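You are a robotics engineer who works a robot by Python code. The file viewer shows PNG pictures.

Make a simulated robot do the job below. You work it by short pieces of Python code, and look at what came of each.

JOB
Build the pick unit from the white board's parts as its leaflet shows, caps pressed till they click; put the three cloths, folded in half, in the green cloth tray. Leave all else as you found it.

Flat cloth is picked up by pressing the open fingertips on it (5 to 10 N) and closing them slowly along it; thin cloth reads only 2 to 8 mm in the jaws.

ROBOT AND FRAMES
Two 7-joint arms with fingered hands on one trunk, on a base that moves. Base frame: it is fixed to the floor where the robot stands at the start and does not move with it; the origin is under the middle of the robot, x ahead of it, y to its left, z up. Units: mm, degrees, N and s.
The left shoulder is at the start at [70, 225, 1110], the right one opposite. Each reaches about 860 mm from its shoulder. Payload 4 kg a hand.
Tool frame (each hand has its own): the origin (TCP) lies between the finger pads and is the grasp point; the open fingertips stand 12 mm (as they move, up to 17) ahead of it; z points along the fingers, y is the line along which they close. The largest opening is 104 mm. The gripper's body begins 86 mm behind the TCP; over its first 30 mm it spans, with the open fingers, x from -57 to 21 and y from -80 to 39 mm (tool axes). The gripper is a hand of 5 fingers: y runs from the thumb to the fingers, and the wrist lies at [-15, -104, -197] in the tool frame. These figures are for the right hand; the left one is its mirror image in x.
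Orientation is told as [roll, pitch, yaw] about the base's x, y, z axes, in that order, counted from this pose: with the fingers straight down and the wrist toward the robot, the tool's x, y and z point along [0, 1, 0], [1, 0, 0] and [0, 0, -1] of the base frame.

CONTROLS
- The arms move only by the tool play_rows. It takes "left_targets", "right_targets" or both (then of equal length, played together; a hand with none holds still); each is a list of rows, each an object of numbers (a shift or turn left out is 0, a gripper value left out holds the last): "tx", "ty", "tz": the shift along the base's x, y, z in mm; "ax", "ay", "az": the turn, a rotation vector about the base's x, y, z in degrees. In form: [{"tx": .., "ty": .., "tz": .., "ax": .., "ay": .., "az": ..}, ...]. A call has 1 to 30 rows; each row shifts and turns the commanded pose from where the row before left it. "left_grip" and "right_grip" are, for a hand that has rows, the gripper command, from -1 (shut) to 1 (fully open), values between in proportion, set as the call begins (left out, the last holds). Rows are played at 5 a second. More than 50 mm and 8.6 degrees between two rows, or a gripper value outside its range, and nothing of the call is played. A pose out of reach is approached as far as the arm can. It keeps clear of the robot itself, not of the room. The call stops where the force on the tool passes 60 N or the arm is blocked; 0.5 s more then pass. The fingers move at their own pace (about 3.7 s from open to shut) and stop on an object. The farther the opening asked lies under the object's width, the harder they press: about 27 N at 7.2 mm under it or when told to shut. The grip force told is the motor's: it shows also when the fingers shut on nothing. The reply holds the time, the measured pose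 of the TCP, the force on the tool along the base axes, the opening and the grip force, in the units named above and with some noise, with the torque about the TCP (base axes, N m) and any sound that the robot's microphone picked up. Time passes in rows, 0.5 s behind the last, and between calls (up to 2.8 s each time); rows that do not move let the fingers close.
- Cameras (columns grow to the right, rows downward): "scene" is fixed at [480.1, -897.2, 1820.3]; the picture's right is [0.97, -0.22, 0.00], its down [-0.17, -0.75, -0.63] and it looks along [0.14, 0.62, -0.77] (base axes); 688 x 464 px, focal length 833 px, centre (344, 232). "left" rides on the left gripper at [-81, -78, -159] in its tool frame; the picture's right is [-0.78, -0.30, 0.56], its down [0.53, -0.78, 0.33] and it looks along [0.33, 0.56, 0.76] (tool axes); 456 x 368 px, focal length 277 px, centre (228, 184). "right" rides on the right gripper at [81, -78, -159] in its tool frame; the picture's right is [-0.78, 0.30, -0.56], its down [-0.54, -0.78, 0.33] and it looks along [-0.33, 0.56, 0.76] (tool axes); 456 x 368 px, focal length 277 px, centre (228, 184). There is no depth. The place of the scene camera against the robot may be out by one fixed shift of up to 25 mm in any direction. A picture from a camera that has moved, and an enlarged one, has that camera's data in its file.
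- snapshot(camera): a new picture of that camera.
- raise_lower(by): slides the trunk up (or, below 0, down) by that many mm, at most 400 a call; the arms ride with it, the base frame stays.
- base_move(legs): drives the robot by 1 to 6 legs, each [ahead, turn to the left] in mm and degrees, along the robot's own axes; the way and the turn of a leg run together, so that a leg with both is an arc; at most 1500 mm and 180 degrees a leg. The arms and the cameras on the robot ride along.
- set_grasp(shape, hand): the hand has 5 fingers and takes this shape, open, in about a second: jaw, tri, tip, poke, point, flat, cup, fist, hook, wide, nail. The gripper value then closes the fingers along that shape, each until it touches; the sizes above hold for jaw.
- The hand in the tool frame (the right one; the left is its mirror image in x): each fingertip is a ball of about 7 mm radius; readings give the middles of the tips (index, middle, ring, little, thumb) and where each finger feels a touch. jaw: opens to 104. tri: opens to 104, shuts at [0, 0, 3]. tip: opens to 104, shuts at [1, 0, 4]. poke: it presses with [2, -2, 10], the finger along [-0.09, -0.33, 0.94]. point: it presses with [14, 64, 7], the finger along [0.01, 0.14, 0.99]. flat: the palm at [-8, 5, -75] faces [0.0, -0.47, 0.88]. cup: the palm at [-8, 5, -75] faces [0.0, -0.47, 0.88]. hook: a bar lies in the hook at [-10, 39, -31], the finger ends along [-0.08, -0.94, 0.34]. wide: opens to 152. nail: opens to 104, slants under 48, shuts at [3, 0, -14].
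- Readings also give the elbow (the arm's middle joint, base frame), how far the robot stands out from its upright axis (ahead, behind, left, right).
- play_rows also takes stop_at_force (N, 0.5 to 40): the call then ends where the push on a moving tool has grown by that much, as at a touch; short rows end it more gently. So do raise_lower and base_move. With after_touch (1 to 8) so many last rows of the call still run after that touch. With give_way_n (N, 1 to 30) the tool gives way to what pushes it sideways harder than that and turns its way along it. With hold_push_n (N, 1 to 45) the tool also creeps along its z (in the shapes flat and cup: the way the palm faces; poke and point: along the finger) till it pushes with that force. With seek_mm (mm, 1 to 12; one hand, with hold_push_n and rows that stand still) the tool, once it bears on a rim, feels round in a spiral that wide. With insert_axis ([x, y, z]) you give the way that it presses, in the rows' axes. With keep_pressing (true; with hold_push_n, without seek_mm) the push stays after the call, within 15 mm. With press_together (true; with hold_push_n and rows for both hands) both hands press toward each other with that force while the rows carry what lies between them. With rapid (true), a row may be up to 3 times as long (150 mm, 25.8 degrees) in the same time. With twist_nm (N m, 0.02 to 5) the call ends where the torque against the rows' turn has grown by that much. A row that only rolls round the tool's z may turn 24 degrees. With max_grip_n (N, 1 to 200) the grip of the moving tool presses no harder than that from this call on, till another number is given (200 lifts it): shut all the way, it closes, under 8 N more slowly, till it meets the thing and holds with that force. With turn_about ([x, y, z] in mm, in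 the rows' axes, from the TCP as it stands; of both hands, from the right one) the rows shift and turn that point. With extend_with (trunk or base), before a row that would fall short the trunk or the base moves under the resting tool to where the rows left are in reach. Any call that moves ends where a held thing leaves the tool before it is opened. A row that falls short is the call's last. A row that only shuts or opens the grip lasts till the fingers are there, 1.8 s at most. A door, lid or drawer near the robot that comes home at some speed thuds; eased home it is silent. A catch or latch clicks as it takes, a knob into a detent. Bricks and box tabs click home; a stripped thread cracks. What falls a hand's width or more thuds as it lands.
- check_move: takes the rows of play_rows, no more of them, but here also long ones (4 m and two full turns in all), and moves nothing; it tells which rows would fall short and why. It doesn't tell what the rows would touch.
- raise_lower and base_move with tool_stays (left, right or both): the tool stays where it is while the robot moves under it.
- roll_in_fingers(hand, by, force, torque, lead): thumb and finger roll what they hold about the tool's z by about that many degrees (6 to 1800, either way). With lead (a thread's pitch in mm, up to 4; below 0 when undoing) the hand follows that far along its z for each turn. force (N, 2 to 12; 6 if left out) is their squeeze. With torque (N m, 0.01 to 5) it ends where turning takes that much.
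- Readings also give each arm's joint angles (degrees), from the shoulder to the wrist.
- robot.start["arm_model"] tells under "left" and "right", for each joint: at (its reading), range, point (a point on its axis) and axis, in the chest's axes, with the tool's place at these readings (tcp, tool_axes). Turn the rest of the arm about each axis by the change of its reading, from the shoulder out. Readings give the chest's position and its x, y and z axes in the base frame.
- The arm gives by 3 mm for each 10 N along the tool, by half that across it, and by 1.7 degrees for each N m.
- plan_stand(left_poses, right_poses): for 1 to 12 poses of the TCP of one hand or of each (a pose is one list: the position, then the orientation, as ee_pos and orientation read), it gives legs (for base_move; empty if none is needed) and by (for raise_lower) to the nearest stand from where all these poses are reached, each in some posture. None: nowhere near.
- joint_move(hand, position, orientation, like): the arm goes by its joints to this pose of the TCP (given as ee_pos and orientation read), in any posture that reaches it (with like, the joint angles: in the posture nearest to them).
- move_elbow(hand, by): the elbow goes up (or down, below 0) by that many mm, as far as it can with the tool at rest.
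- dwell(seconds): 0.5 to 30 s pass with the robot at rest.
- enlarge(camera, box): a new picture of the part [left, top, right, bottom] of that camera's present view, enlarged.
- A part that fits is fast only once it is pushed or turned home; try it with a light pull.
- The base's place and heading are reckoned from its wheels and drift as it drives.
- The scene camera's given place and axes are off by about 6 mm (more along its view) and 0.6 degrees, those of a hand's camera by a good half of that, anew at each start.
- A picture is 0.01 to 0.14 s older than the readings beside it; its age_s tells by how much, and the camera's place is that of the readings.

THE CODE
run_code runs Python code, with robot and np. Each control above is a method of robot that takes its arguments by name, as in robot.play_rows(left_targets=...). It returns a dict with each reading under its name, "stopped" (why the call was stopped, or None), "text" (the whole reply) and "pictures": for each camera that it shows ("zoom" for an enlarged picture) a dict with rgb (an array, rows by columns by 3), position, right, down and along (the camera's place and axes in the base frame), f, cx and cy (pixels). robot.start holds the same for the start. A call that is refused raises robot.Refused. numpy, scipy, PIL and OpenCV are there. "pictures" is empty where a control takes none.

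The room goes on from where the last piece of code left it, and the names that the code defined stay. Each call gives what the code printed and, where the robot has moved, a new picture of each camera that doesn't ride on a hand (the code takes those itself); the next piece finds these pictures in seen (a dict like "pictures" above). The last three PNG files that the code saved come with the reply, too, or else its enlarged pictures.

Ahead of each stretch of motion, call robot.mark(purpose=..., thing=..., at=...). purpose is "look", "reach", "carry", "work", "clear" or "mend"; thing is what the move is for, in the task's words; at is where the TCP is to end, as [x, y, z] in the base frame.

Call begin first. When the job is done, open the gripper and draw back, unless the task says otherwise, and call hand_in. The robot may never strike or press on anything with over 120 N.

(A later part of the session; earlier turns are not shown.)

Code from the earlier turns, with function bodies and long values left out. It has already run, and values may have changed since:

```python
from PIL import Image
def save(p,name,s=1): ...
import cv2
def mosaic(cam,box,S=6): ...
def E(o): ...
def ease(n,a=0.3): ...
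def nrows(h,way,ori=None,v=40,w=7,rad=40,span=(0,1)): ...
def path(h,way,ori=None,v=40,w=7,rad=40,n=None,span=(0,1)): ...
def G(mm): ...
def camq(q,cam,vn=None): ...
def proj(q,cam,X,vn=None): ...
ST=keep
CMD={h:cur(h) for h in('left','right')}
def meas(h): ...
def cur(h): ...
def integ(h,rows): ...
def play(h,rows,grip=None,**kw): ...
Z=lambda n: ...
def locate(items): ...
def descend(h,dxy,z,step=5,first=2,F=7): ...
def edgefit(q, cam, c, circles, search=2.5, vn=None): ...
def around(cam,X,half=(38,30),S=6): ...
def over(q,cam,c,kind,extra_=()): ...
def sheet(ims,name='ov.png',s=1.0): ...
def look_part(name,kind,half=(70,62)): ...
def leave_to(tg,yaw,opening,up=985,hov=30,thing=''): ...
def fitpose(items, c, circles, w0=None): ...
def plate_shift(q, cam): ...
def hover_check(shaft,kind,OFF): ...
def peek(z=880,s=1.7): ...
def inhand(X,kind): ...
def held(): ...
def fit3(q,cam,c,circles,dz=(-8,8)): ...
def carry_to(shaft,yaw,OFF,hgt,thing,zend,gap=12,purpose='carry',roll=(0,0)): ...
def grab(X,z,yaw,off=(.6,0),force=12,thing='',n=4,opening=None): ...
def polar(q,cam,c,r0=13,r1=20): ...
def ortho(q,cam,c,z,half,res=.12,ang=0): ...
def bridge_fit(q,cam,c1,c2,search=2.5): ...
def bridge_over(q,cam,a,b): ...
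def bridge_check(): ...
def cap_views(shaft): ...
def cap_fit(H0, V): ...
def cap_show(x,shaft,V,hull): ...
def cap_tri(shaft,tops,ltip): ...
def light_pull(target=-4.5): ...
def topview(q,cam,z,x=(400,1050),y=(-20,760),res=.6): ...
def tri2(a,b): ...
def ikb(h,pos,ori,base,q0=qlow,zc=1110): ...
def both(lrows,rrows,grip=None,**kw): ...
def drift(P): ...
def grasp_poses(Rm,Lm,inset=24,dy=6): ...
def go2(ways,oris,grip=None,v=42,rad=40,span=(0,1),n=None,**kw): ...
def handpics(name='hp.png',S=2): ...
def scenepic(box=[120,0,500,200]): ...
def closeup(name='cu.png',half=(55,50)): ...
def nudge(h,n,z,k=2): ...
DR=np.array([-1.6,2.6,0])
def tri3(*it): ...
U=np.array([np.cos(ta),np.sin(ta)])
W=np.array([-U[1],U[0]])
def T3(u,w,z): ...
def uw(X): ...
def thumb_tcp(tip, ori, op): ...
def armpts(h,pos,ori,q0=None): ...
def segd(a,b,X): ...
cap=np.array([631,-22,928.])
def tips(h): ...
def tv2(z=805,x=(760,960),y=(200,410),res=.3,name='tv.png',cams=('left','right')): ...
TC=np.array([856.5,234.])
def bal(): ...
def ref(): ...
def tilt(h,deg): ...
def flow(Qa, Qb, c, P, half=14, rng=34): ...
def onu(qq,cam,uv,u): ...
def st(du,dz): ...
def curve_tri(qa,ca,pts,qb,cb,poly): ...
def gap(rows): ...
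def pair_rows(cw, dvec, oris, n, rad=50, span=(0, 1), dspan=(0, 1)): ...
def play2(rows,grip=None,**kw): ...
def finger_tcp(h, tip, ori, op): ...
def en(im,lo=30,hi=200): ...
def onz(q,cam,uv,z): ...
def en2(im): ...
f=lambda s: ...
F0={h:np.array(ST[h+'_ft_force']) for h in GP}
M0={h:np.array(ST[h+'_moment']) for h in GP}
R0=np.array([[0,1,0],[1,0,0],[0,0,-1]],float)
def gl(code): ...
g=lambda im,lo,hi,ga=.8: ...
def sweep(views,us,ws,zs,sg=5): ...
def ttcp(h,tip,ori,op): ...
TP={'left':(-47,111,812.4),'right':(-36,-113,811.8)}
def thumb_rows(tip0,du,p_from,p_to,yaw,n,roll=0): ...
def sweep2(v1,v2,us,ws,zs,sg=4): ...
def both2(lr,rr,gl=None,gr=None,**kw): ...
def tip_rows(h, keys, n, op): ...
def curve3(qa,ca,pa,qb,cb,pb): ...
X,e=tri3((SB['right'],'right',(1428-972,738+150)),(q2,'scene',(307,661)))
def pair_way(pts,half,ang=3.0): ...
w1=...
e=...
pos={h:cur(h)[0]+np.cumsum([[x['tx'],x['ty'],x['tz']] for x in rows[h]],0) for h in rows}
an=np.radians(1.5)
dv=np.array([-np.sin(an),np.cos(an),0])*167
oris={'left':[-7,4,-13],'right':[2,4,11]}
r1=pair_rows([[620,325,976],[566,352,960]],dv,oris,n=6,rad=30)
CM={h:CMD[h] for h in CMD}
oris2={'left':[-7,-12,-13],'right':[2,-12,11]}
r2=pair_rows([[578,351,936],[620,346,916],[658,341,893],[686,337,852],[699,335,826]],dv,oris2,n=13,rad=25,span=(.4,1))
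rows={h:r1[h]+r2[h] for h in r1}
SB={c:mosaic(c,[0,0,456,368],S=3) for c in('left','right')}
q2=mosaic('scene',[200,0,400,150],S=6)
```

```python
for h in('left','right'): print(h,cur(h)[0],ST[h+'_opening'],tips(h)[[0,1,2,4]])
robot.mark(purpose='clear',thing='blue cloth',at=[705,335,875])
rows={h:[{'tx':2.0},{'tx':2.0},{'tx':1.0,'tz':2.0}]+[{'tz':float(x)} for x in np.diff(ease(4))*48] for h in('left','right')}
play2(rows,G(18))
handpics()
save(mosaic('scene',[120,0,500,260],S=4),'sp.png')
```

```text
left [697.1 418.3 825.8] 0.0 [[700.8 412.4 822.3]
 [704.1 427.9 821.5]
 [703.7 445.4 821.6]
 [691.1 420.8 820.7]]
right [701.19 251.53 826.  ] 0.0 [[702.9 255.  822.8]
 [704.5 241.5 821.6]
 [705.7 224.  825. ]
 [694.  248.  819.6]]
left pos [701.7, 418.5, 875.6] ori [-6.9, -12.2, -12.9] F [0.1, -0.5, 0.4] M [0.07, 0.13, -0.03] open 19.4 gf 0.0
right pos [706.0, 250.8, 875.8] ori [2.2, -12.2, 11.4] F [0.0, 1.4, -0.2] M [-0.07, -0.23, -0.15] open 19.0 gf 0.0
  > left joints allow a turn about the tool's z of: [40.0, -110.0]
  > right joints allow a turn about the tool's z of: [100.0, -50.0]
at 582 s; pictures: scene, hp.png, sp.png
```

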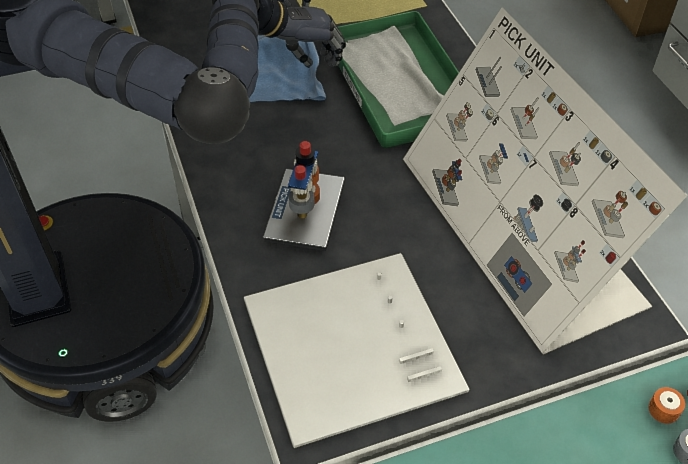

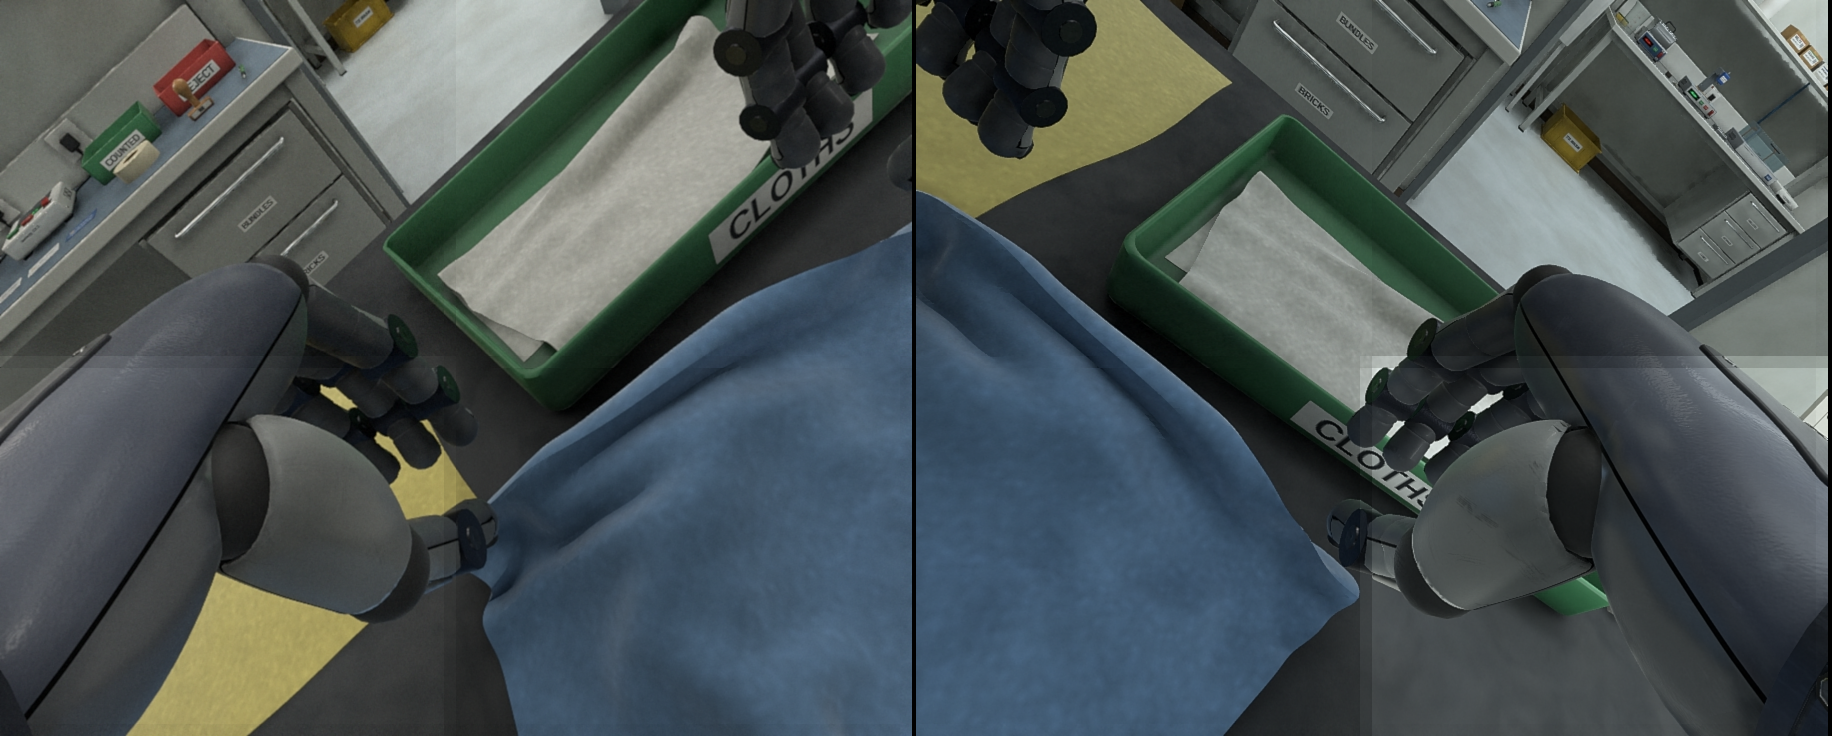

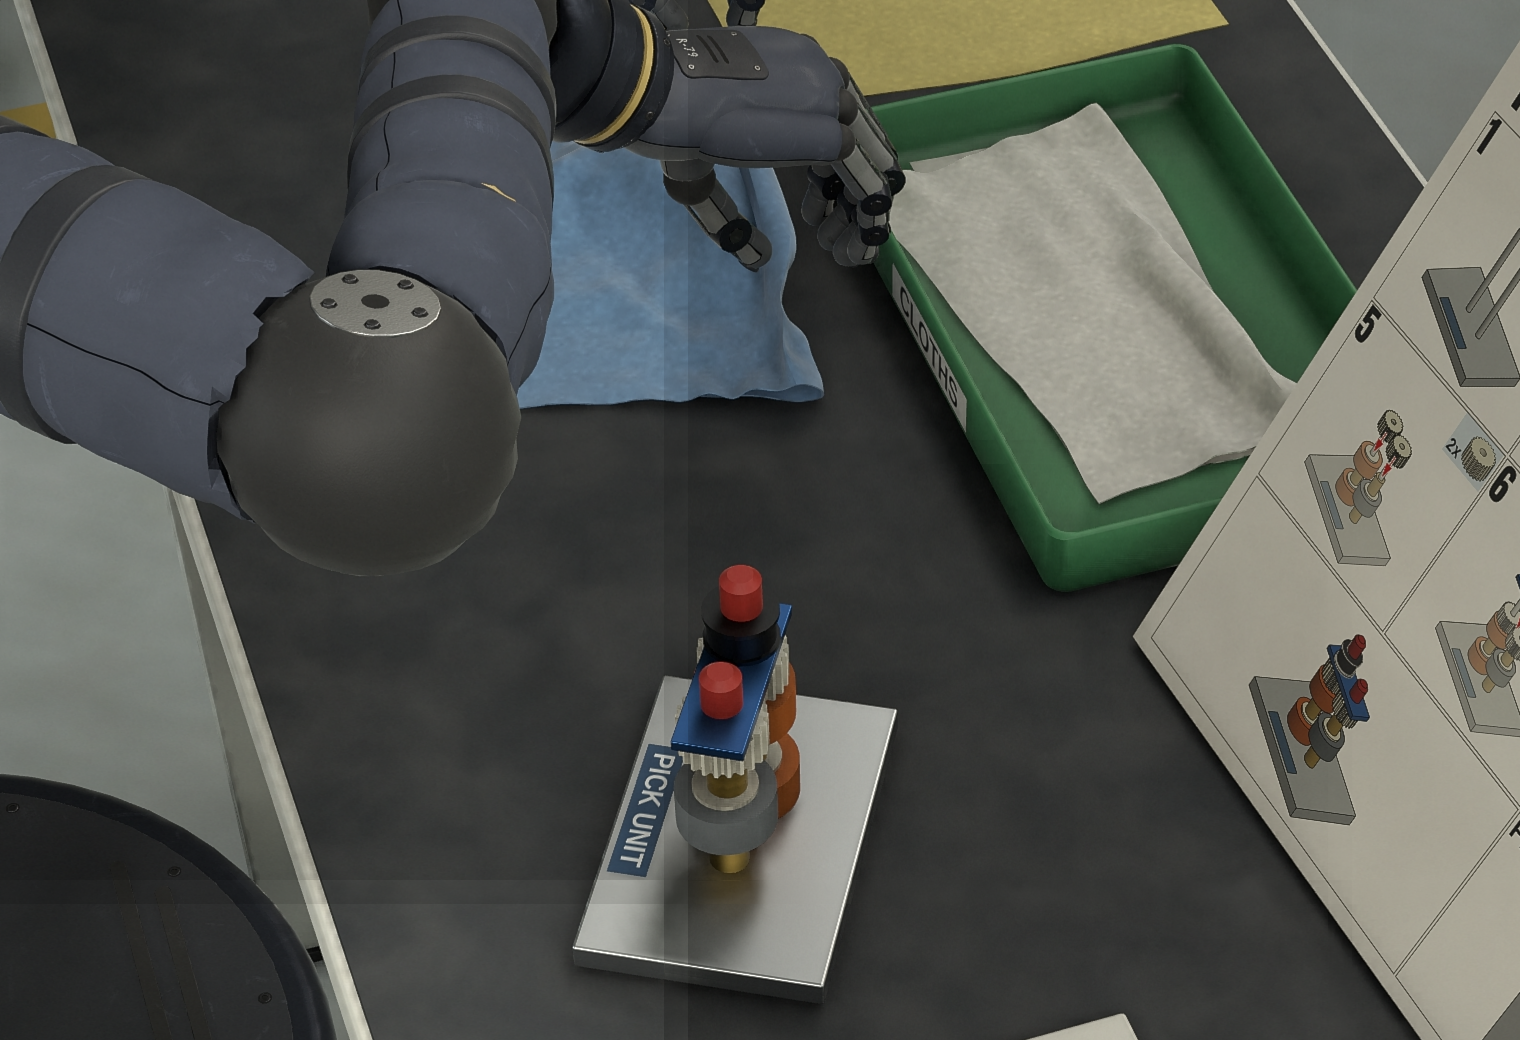

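```python
qL=mosaic('left',[170,0,400,200],S=5);qR=mosaic('right',[90,50,300,230],S=5);qS=mosaic('scene',[320,0,470,150],S=6)
Image.fromarray(g(qL['rgb'],10,180)).save('a.png');Image.fromarray(g(qR['rgb'],10,180)).save('b.png');Image.fromarray(g(qS['rgb'],10,200)).save('c.png')
```

```text
at 582 s; pictures: a.png, b.png, c.png
```

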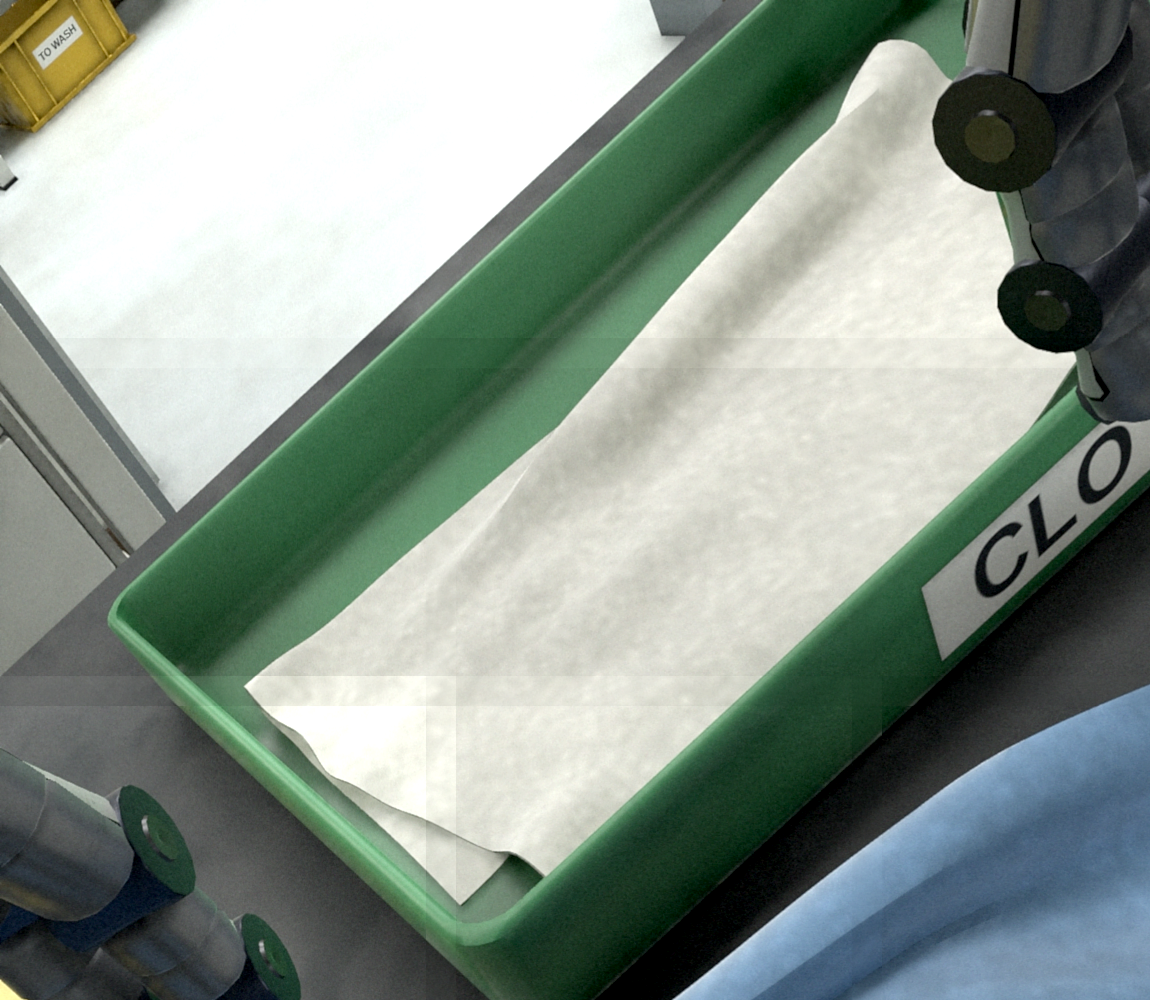

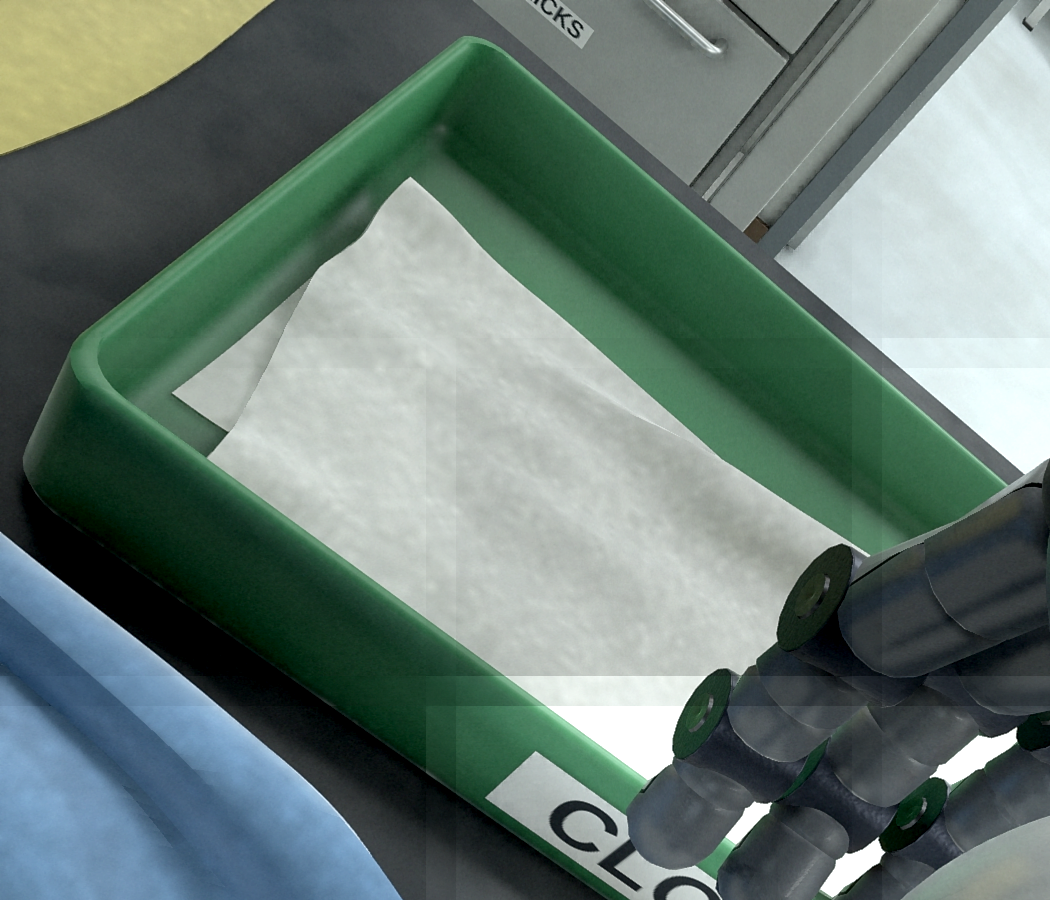

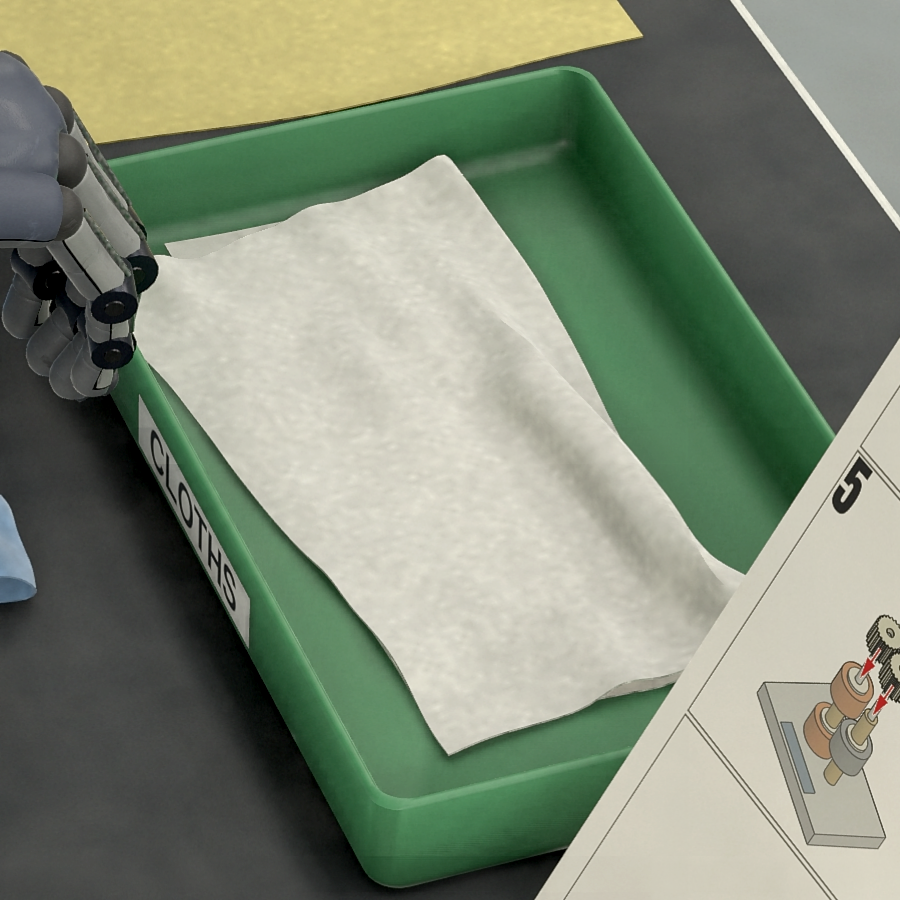

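```python
for nm,a,b,c in [('bottom-left',(462,904),(173,393),(165,243)),('fold-left',(245,686),(411,178),(443,155))]:
    X,e=tri3((qL,'left',a),(qR,'right',b),(qS,'scene',c));print(nm,X,uw(X),e)
    X,e=tri3((qL,'left',a),(qR,'right',b));print(nm,X,uw(X),e)
    print('  scene on z', uw(onz(qS,'scene',c,808)))
for z in (806,810,815): print(z,uw(onz(qS,'scene',((868/4+120-320)*6,186/4*6),z)), uw(onz(qS,'scene',(448,754),z)))
us=np.arange(-90,90,1.);ws=np.arange(-150,160,1.);zs=np.arange(800,835,1.)
zz,sc=sweep2((qL,'left'),(qR,'right'),us,ws,zs)
np.set_printoptions(linewidth=220)
print('u     ',us[::8].astype(int))
for j in range(150,300,12): print(int(ws[j]),' '.join(('%3d'%(zz[i,j]-800) if sc[i,j]>.45 else '  .') for i in range(0,180,8)))
```

```text
bottom-left [791. 375. 807.] [-49.6 147.3] [0.4, 0.3, 0.3]
bottom-left [791. 375. 806.] [-49.6 147.3] [0.3, 0.3]
  scene on z [-50.2 145.7]
fold-left [886. 381. 822.] [ 45.5 142.9] [0.5, 0.5, 0.4]
fold-left [889. 381. 820.] [ 48.4 142.5] [0.2, 0.2]
  scene on z [ 52.1 159. ]
806 [-74.8 137.4] [ -53.1 -106.4]
810 [-76.5 132.6] [ -54.9 -110.3]
815 [-78.6 126.4] [ -57.1 -115.2]
u      [-90 -82 -74 -66 -58 -50 -42 -34 -26 -18 -10  -2   6  14  22  30  38  46  54  62  70  78  86]
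0   .   .   .   .   .   .   .   .   .   .   .   .   .   .   .   .  22  17  13  25  20  13   9
12  23   .   .   .   .   .   .   .   .   .   .   .   .  34  32  27  22  17  12   7  20  13   9
24  23  20  15   9   1   0   .   .   .   .   .   .   6  34  31  26  21  16  11   5  20  13  10
36  23  23  19  11   6   0   .   .   .   .   7   9   7   5  30  25  20  15  10   4   0  13  10
48  31  23  20  11   6   0   .   .  10  10   7   7   6  34  30  25  20  14   9   4   0  13  10
60  31  27  20  11   6   0  34  27  22  10   8   6   6  34  30  25  20  15  10   5   0  14  10
72  31  27  20   9   5   0  34  30  25   9  11   8   6  34  31  26  20  15  10   5   0  14  10
84  30  27  20  15   5   0  34   9   7   5   5  10   8   8  32  27  22  16  11   6   1   0  10
96  30  27  20  15   5   1   .   9   7   4   4   7   7  34  33  27  23  17  12   7   2   0   8
108  30  27  20  15   5   2   .   .   7   5   4   4   4  34  33  29  23  18  13   8   3   0  34
120  30  28  18  15  12   7   .   .   .   .   .   .   .  34  34  29  24  19  14   9   4   0   9
132   0  23  17  15  12  10   7   .   8   7   6   .  11  10  34  29  24  19  16  11   6   0   8
144  28  23  17  15  11   8   6   5   5   5   5   8  10   9  10  13  18  18  16  31  31  34  34
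at 582 s; pictures: none, as the robot has not moved
```

```python
def trayview(q,cam,z,u=(-100,100),w=(60,170),res=.2):
    nu=int((u[1]-u[0])/res);nw=int((w[1]-w[0])/res);v_,u_=np.mgrid[:nu,:nw]
    uu=u[1]-v_*res;ww=w[1]-u_*res
    P=np.concatenate([TC+uu[...,None]*U+ww[...,None]*W,np.full(uu.shape+(1,),float(z))],-1).reshape(-1,3)
    P=P-(DR if cam=='scene' else 0)
    p,R=camq(q,cam);uv=proj(q,cam,P);uv[((P-p)@R)[:,2]<10]=-9
    uv=uv.reshape(nu,nw,2).astype(np.float32);im=cv2.remap(g(q['rgb'],10,200),uv[...,0],uv[...,1],cv2.INTER_LINEAR)
    for X_ in range(int(np.ceil(u[0]/20)*20),int(u[1]),20):
        k=min(nu-1,int((u[1]-X_)/res));im[k,::4]=(255,0,0);cv2.putText(im,str(X_),(2,k-2),0,.45,(255,255,0),1)
    for Y_ in range(int(np.ceil(w[0]/20)*20),int(w[1]),20):
        k=min(nw-1,int((w[1]-Y_)/res));im[::4,k]=(255,0,0);cv2.putText(im,str(Y_),(k+2,12),0,.45,(255,255,0),1)
    return im
sheet([trayview(qL,'left',808),trayview(qR,'right',808),trayview(qS,'scene',808)],'a.png')
sheet([trayview(qL,'left',831),trayview(qR,'right',831),trayview(qS,'scene',831)],'b.png')
print(ST['right_fingertips'],ST['left_fingertips'])
```

```text
[[5.7, 15.7, 3.8], [-11.1, 15.9, 4.5], [-27.9, 17.0, 1.0], [-43.3, 18.6, -12.2], [-0.2, -17.0, 2.8]] [[-6.3, 16.3, 3.9], [11.4, 16.1, 4.1], [27.3, 17.0, 0.0], [41.6, 19.2, -12.1], [0.6, -15.9, 2.8]]
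at 582 s; pictures: a.png, b.png
```

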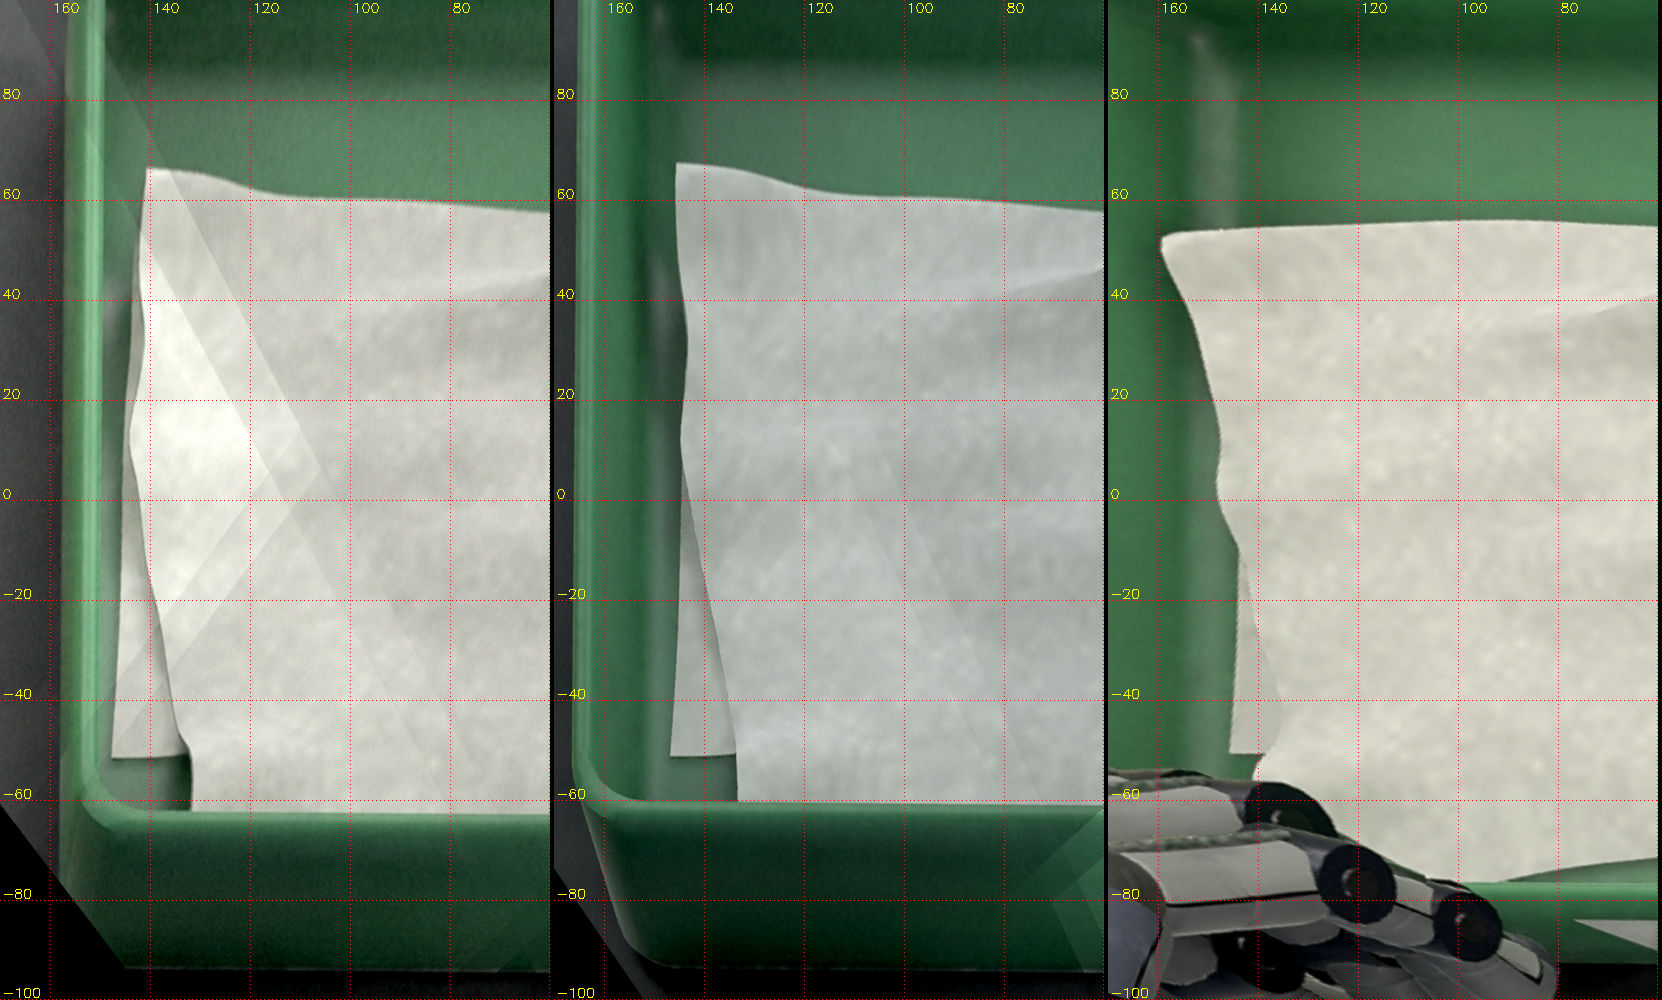

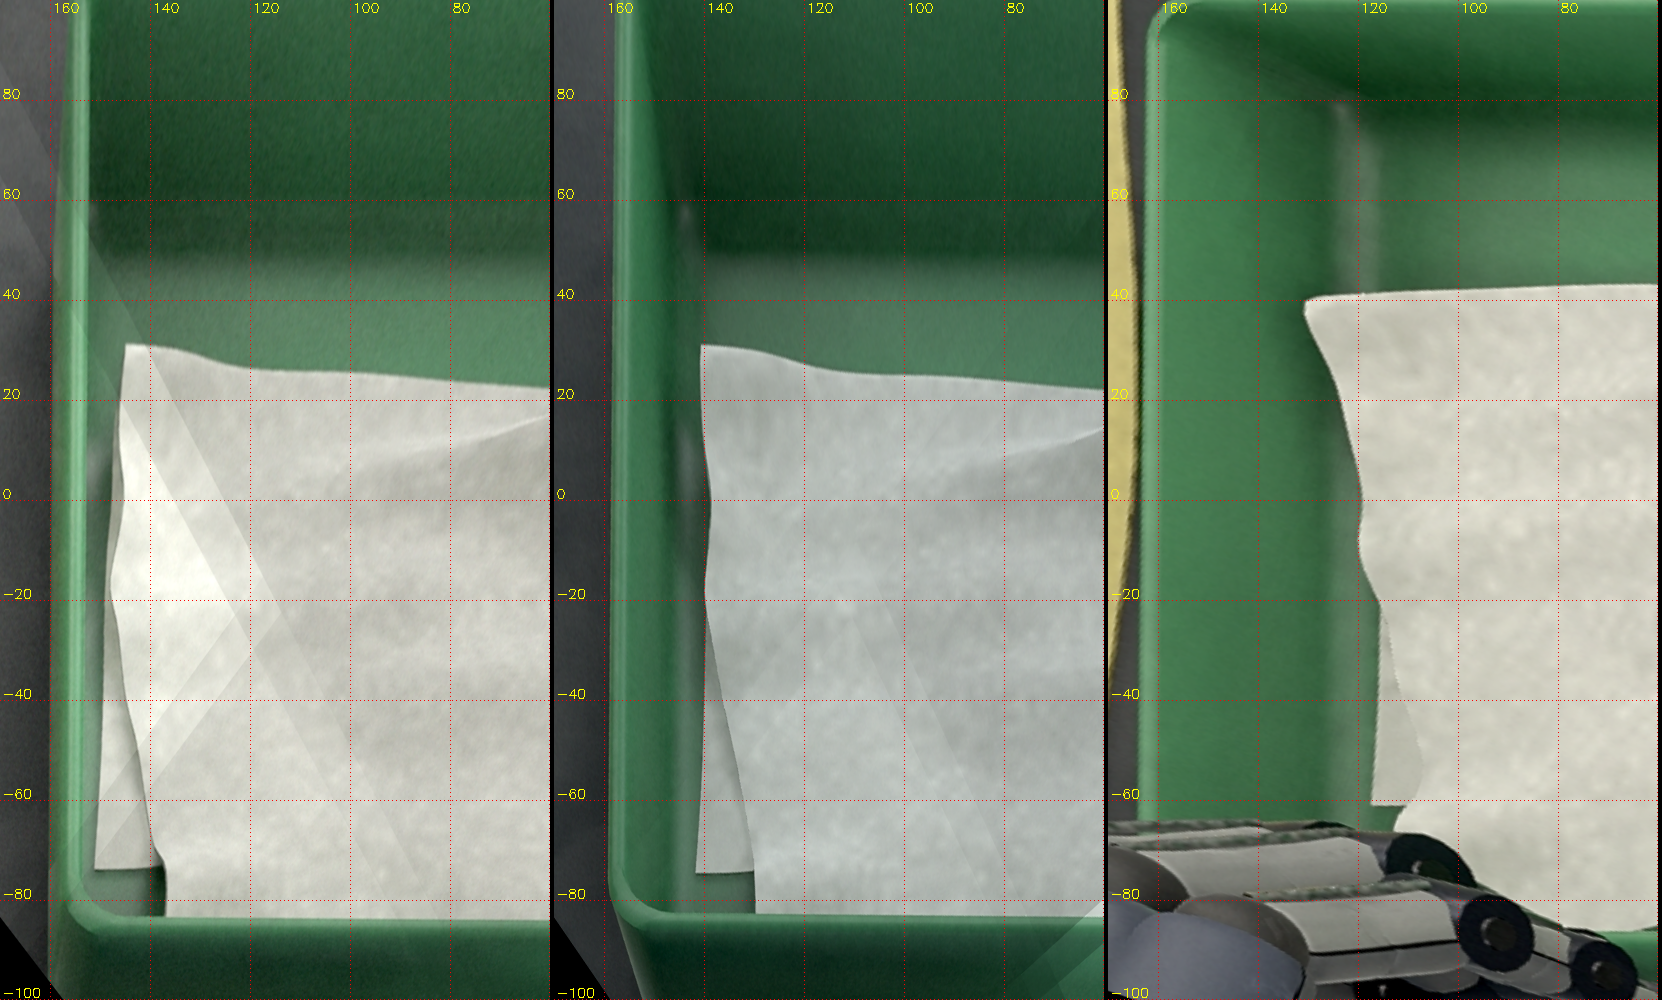

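```python
def tipw(h,pos,ori,op):
    Rm=E(ori).as_matrix()@R0;s=1 if h=='right' else -1
    T=np.array([[5.8*s,op/2+6.5,3.8],[-11.1*s,op/2+6.5,4.4],[-27.8*s,op/2+7.5,.7],[-43*s,op/2+9,-12.2],[0,-(op/2+7.3),2.8]])
    X=np.array(pos)+T@Rm.T
    return np.array([np.r_[uw(x),round(x[2],1)] for x in X])
for ori in ([8,-3.5,-2],[6,-3.5,-3],[5,-4,-4]):
    for op in (22,52):
        p=ttcp('right',T3(-44,140.5,813),ori,op);print(ori,op,p.round(1),tipw('right',p,ori,op).tolist())
ORW=[6,-4,-4]
pW=ttcp('right',T3(-44,140.5,813),ORW,22)
ways=dict(right=[[745,300,900],pW+[0,0,75],pW+[0,0,38]],left=[[660,450,900],[600,470,905]]);oris=dict(right=ORW,left=[0,-5,-3])
n=max(nrows(h,ways[h],oris[h],42,7,40,(0,.8)) for h in ways);rows={h:path(h,ways[h],oris[h],n=n,span=(0,.8)) for h in ways}
print(n,robot.check_move(left_targets=rows['left'],right_targets=rows['right'])['text'])
q,e,P=armpts('right',pW,ORW);print(e,segd(P[3],P[5],cap),P[3].round(),P[5].round())
```

```text
[8, -3.5, -2] 22 [816.1 367.7 817.5] [[-7.1, 141.0, 815.6], [-9.4, 124.5, 812.7], [-10.9, 107.5, 814.1], [-12.5, 90.7, 824.8], [-43.4, 140.3, 813.6]]
[8, -3.5, -2] 52 [831.  367.2 818.4] [[22.5, 136.7, 817.5], [20.3, 120.2, 814.5], [18.7, 103.2, 815.9], [17.1, 86.4, 826.7], [-43.4, 140.3, 813.6]]
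[6, -3.5, -3] 22 [816.1 367.5 817.5] [[-7.1, 140.3, 815.4], [-9.7, 123.8, 813.1], [-11.6, 106.9, 815.1], [-13.4, 90.5, 826.4], [-43.4, 140.3, 813.6]]
[6, -3.5, -3] 52 [831.  366.7 818.5] [[22.4, 135.5, 817.3], [19.9, 119.0, 814.9], [18.0, 102.0, 816.9], [16.1, 85.7, 828.2], [-43.4, 140.3, 813.6]]
[5, -4, -4] 22 [816.  367.2 817.7] [[-7.1, 139.7, 815.7], [-10.0, 123.2, 813.6], [-12.2, 106.3, 815.9], [-14.4, 90.2, 827.5], [-43.4, 140.3, 813.6]]
[5, -4, -4] 52 [830.9 366.2 818.8] [[22.3, 134.4, 817.7], [19.4, 117.8, 815.7], [17.2, 101.0, 818.0], [15.0, 84.9, 829.6], [-43.4, 140.3, 813.6]]
7 every row is in reach
left fingertips at the last pose, as now bent (base frame): [[617.0, 463.0, 903.0], [617.0, 480.0, 903.0], [619.0, 496.0, 907.0], [621.0, 511.0, 919.0], [584.0, 471.0, 901.0]]
right fingertips at the last pose, as now bent (base frame): [[833.0, 373.0, 854.0], [832.0, 356.0, 852.0], [832.0, 338.0, 855.0], [832.0, 322.0, 865.0], [800.0, 369.0, 852.0]]
0.0060297659336386875 167.3418682168334 [ 582.   58. 1067.] [ 696.  340. 1004.]
at 582 s; pictures: scene
```

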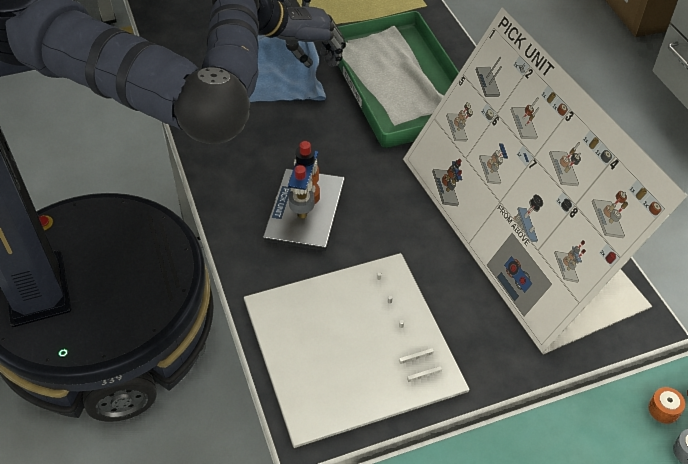

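```python
ORW=[7,-3.9,-3.5]
pW=ttcp('right',T3(-44.5,140.5,813),ORW,19)
ways=dict(right=[[750,300,895],pW+[0,0,70],pW+[0,0,32]],left=[[660,450,900],[600,470,905]]);oris=dict(right=ORW,left=[0,-5,-3])
robot.mark(purpose='reach',thing='white cloth',at=pW.round(0).tolist())
go2(ways,oris,v=36,span=(0,.8))
print([np.r_[uw(x),x[2]].tolist() for x in tips('right')])
handpics()
qR=mosaic('right',[130,150,330,330],S=5);Image.fromarray(g(qR['rgb'],10,200)).save('b.png')
sheet([trayview(qR,'right',808),trayview(qR,'right',835)],'a.png')
```

```text
left pos [600.7, 470.2, 905.8] ori [0.0, -5.0, -2.9] F [0.8, -2.1, 1.0] M [0.26, 0.33, 0.22] open 19.4 gf 0.1
right pos [814.4, 368.1, 849.8] ori [6.7, -3.9, -3.8] F [0.6, 1.5, 0.6] M [-0.2, 0.08, 0.02] open 19.0 gf 0.0
  > left joints allow a turn about the tool's z of: [250.0, -80.0]
  > right joints allow a turn about the tool's z of: [100.0, -50.0]
[[-10.5, 141.1, 847.8], [-13.0, 124.7, 845.1], [-15.0, 107.7, 846.7], [-17.1, 91.0, 858.1], [-43.6, 140.9, 845.8]]
at 584 s; pictures: scene, hp.png, b.png, a.png
```

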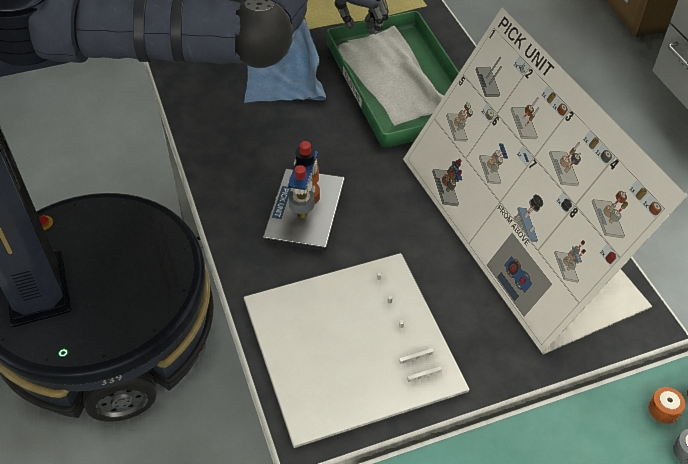

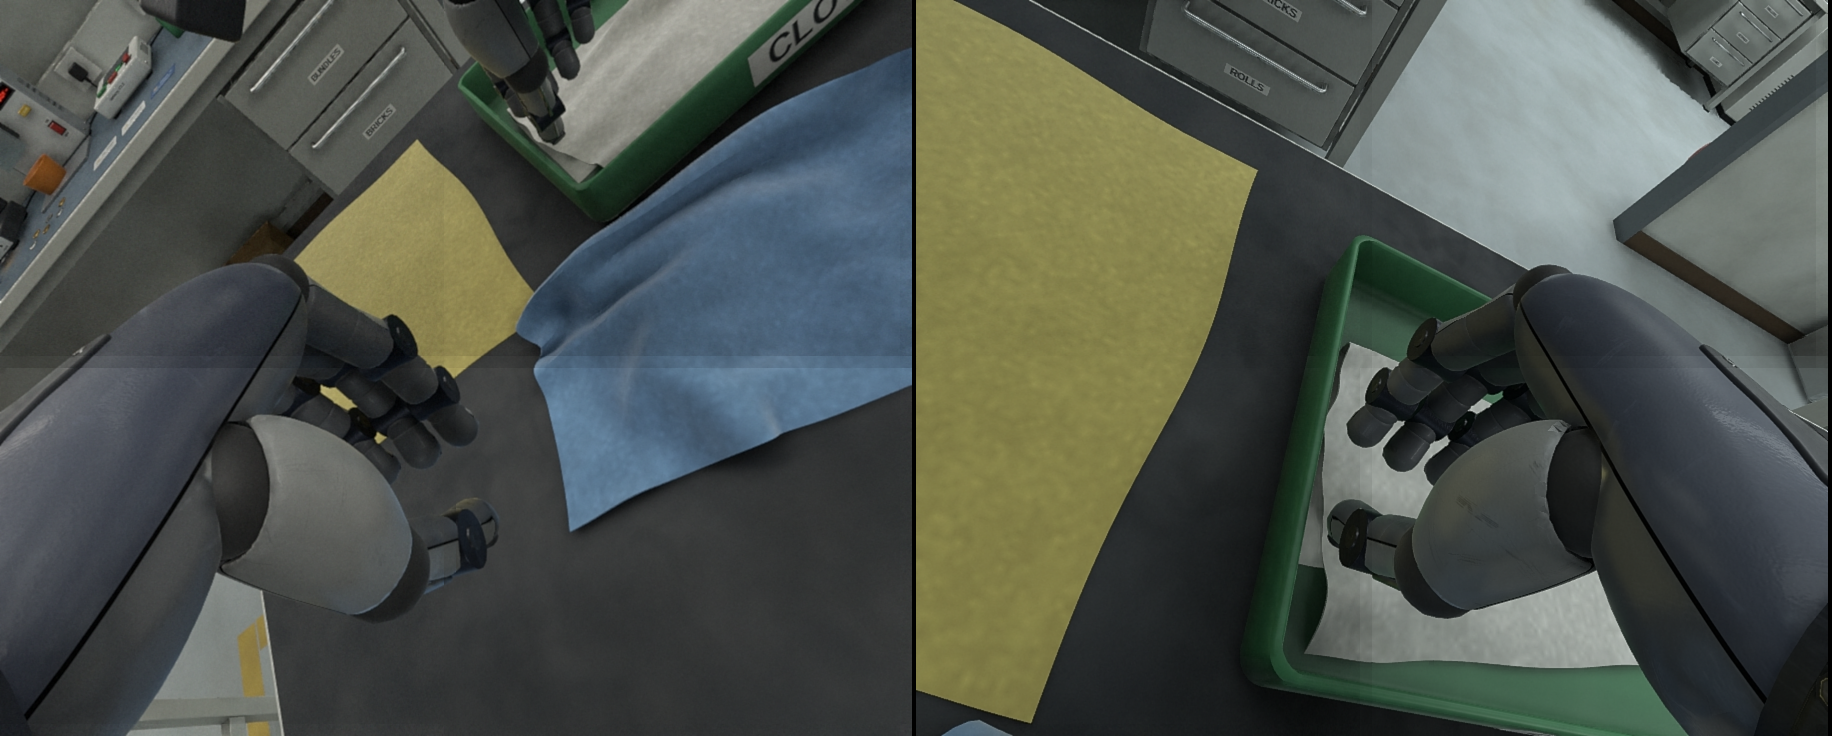

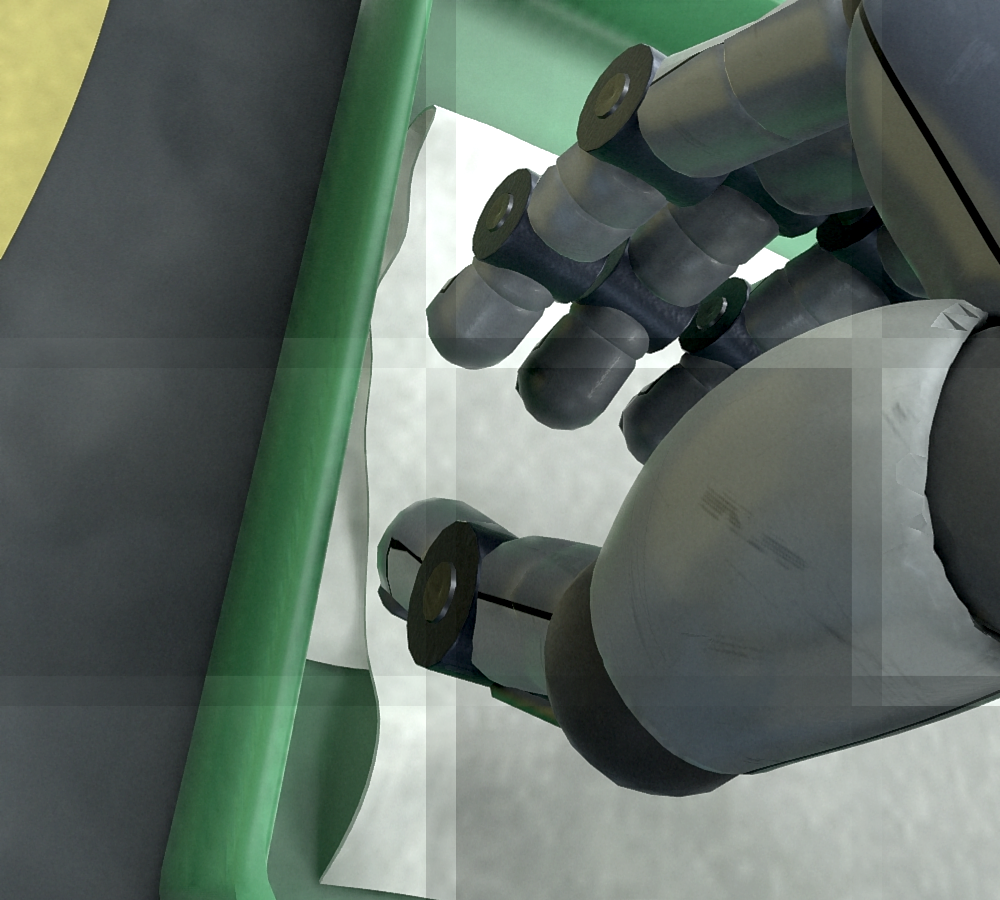

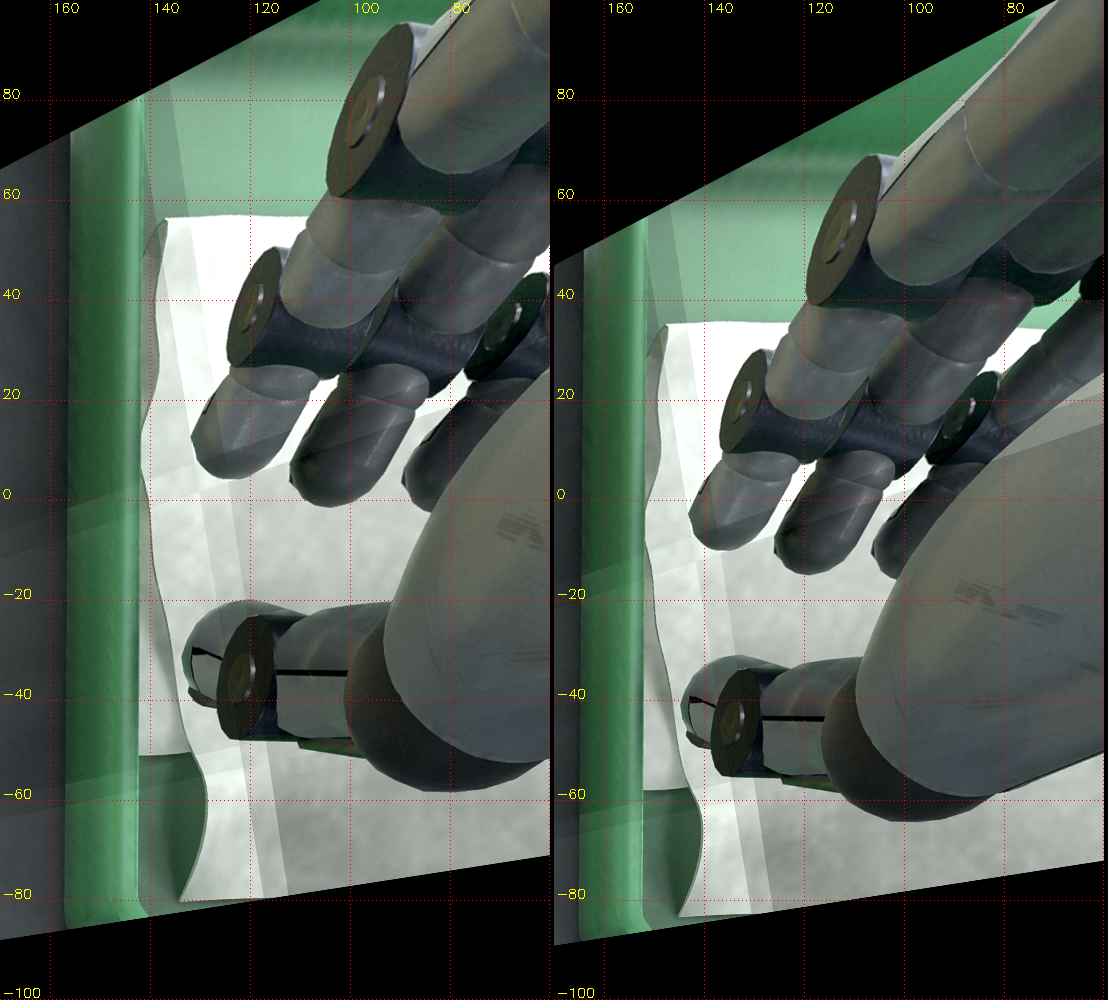

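```python
F0['right']=np.array(ST['right_ft_force']);M0['right']=np.array(ST['right_moment'])
robot.mark(purpose='reach',thing='white cloth',at=pW.round(0).tolist())
d=W*0.8-U*0.5
rows=[{'tx':d[0]/2,'ty':d[1]/2,'tz':-8.},{'tx':d[0]/2,'ty':d[1]/2,'tz':-10.},{'tz':-8.},{'tz':-3.}]
r=play('right',rows,stop_at_force=7)
if not r['stopped']:
    r=play('right',Z(5),hold_push_n=7)
print([np.r_[uw(x),x[2]].tolist() for x in tips('right')])
dF=np.array(ST['right_ft_force'])-F0['right'];dM=np.array(ST['right_moment'])-M0['right'];print(dF,dM)
qR=mosaic('right',[130,150,330,350],S=5);Image.fromarray(g(qR['rgb'],10,200)).save('b.png')
```

```text
right pos [814.1, 368.4, 821.2] ori [6.7, -4.0, -3.8] F [-0.2, 1.8, 1.0] M [-0.22, -0.07, -0.12] open 19.0 gf 0.1
  > right joints allow a turn about the tool's z of: [100.0, -50.0]
right pos [814.7, 369.4, 817.2] ori [6.8, -4.1, -3.8] F [-1.2, 0.4, 5.6] M [0.03, -0.11, -0.02] open 19.4 gf 0.1
  > left_mean force: [0.7, -2.11, 1.01]
  > right_mean force: [-0.62, 1.12, 2.95]
  > right joints allow a turn about the tool's z of: [100.0, -50.0]
[[-9.9, 142.4, 815.2], [-12.5, 126.0, 812.6], [-14.5, 109.0, 814.1], [-16.7, 92.3, 825.5], [-43.2, 142.2, 813.2]]
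[-1.8 -1.1  5. ] [ 0.23 -0.19 -0.04]
at 587 s; pictures: scene, b.png
```

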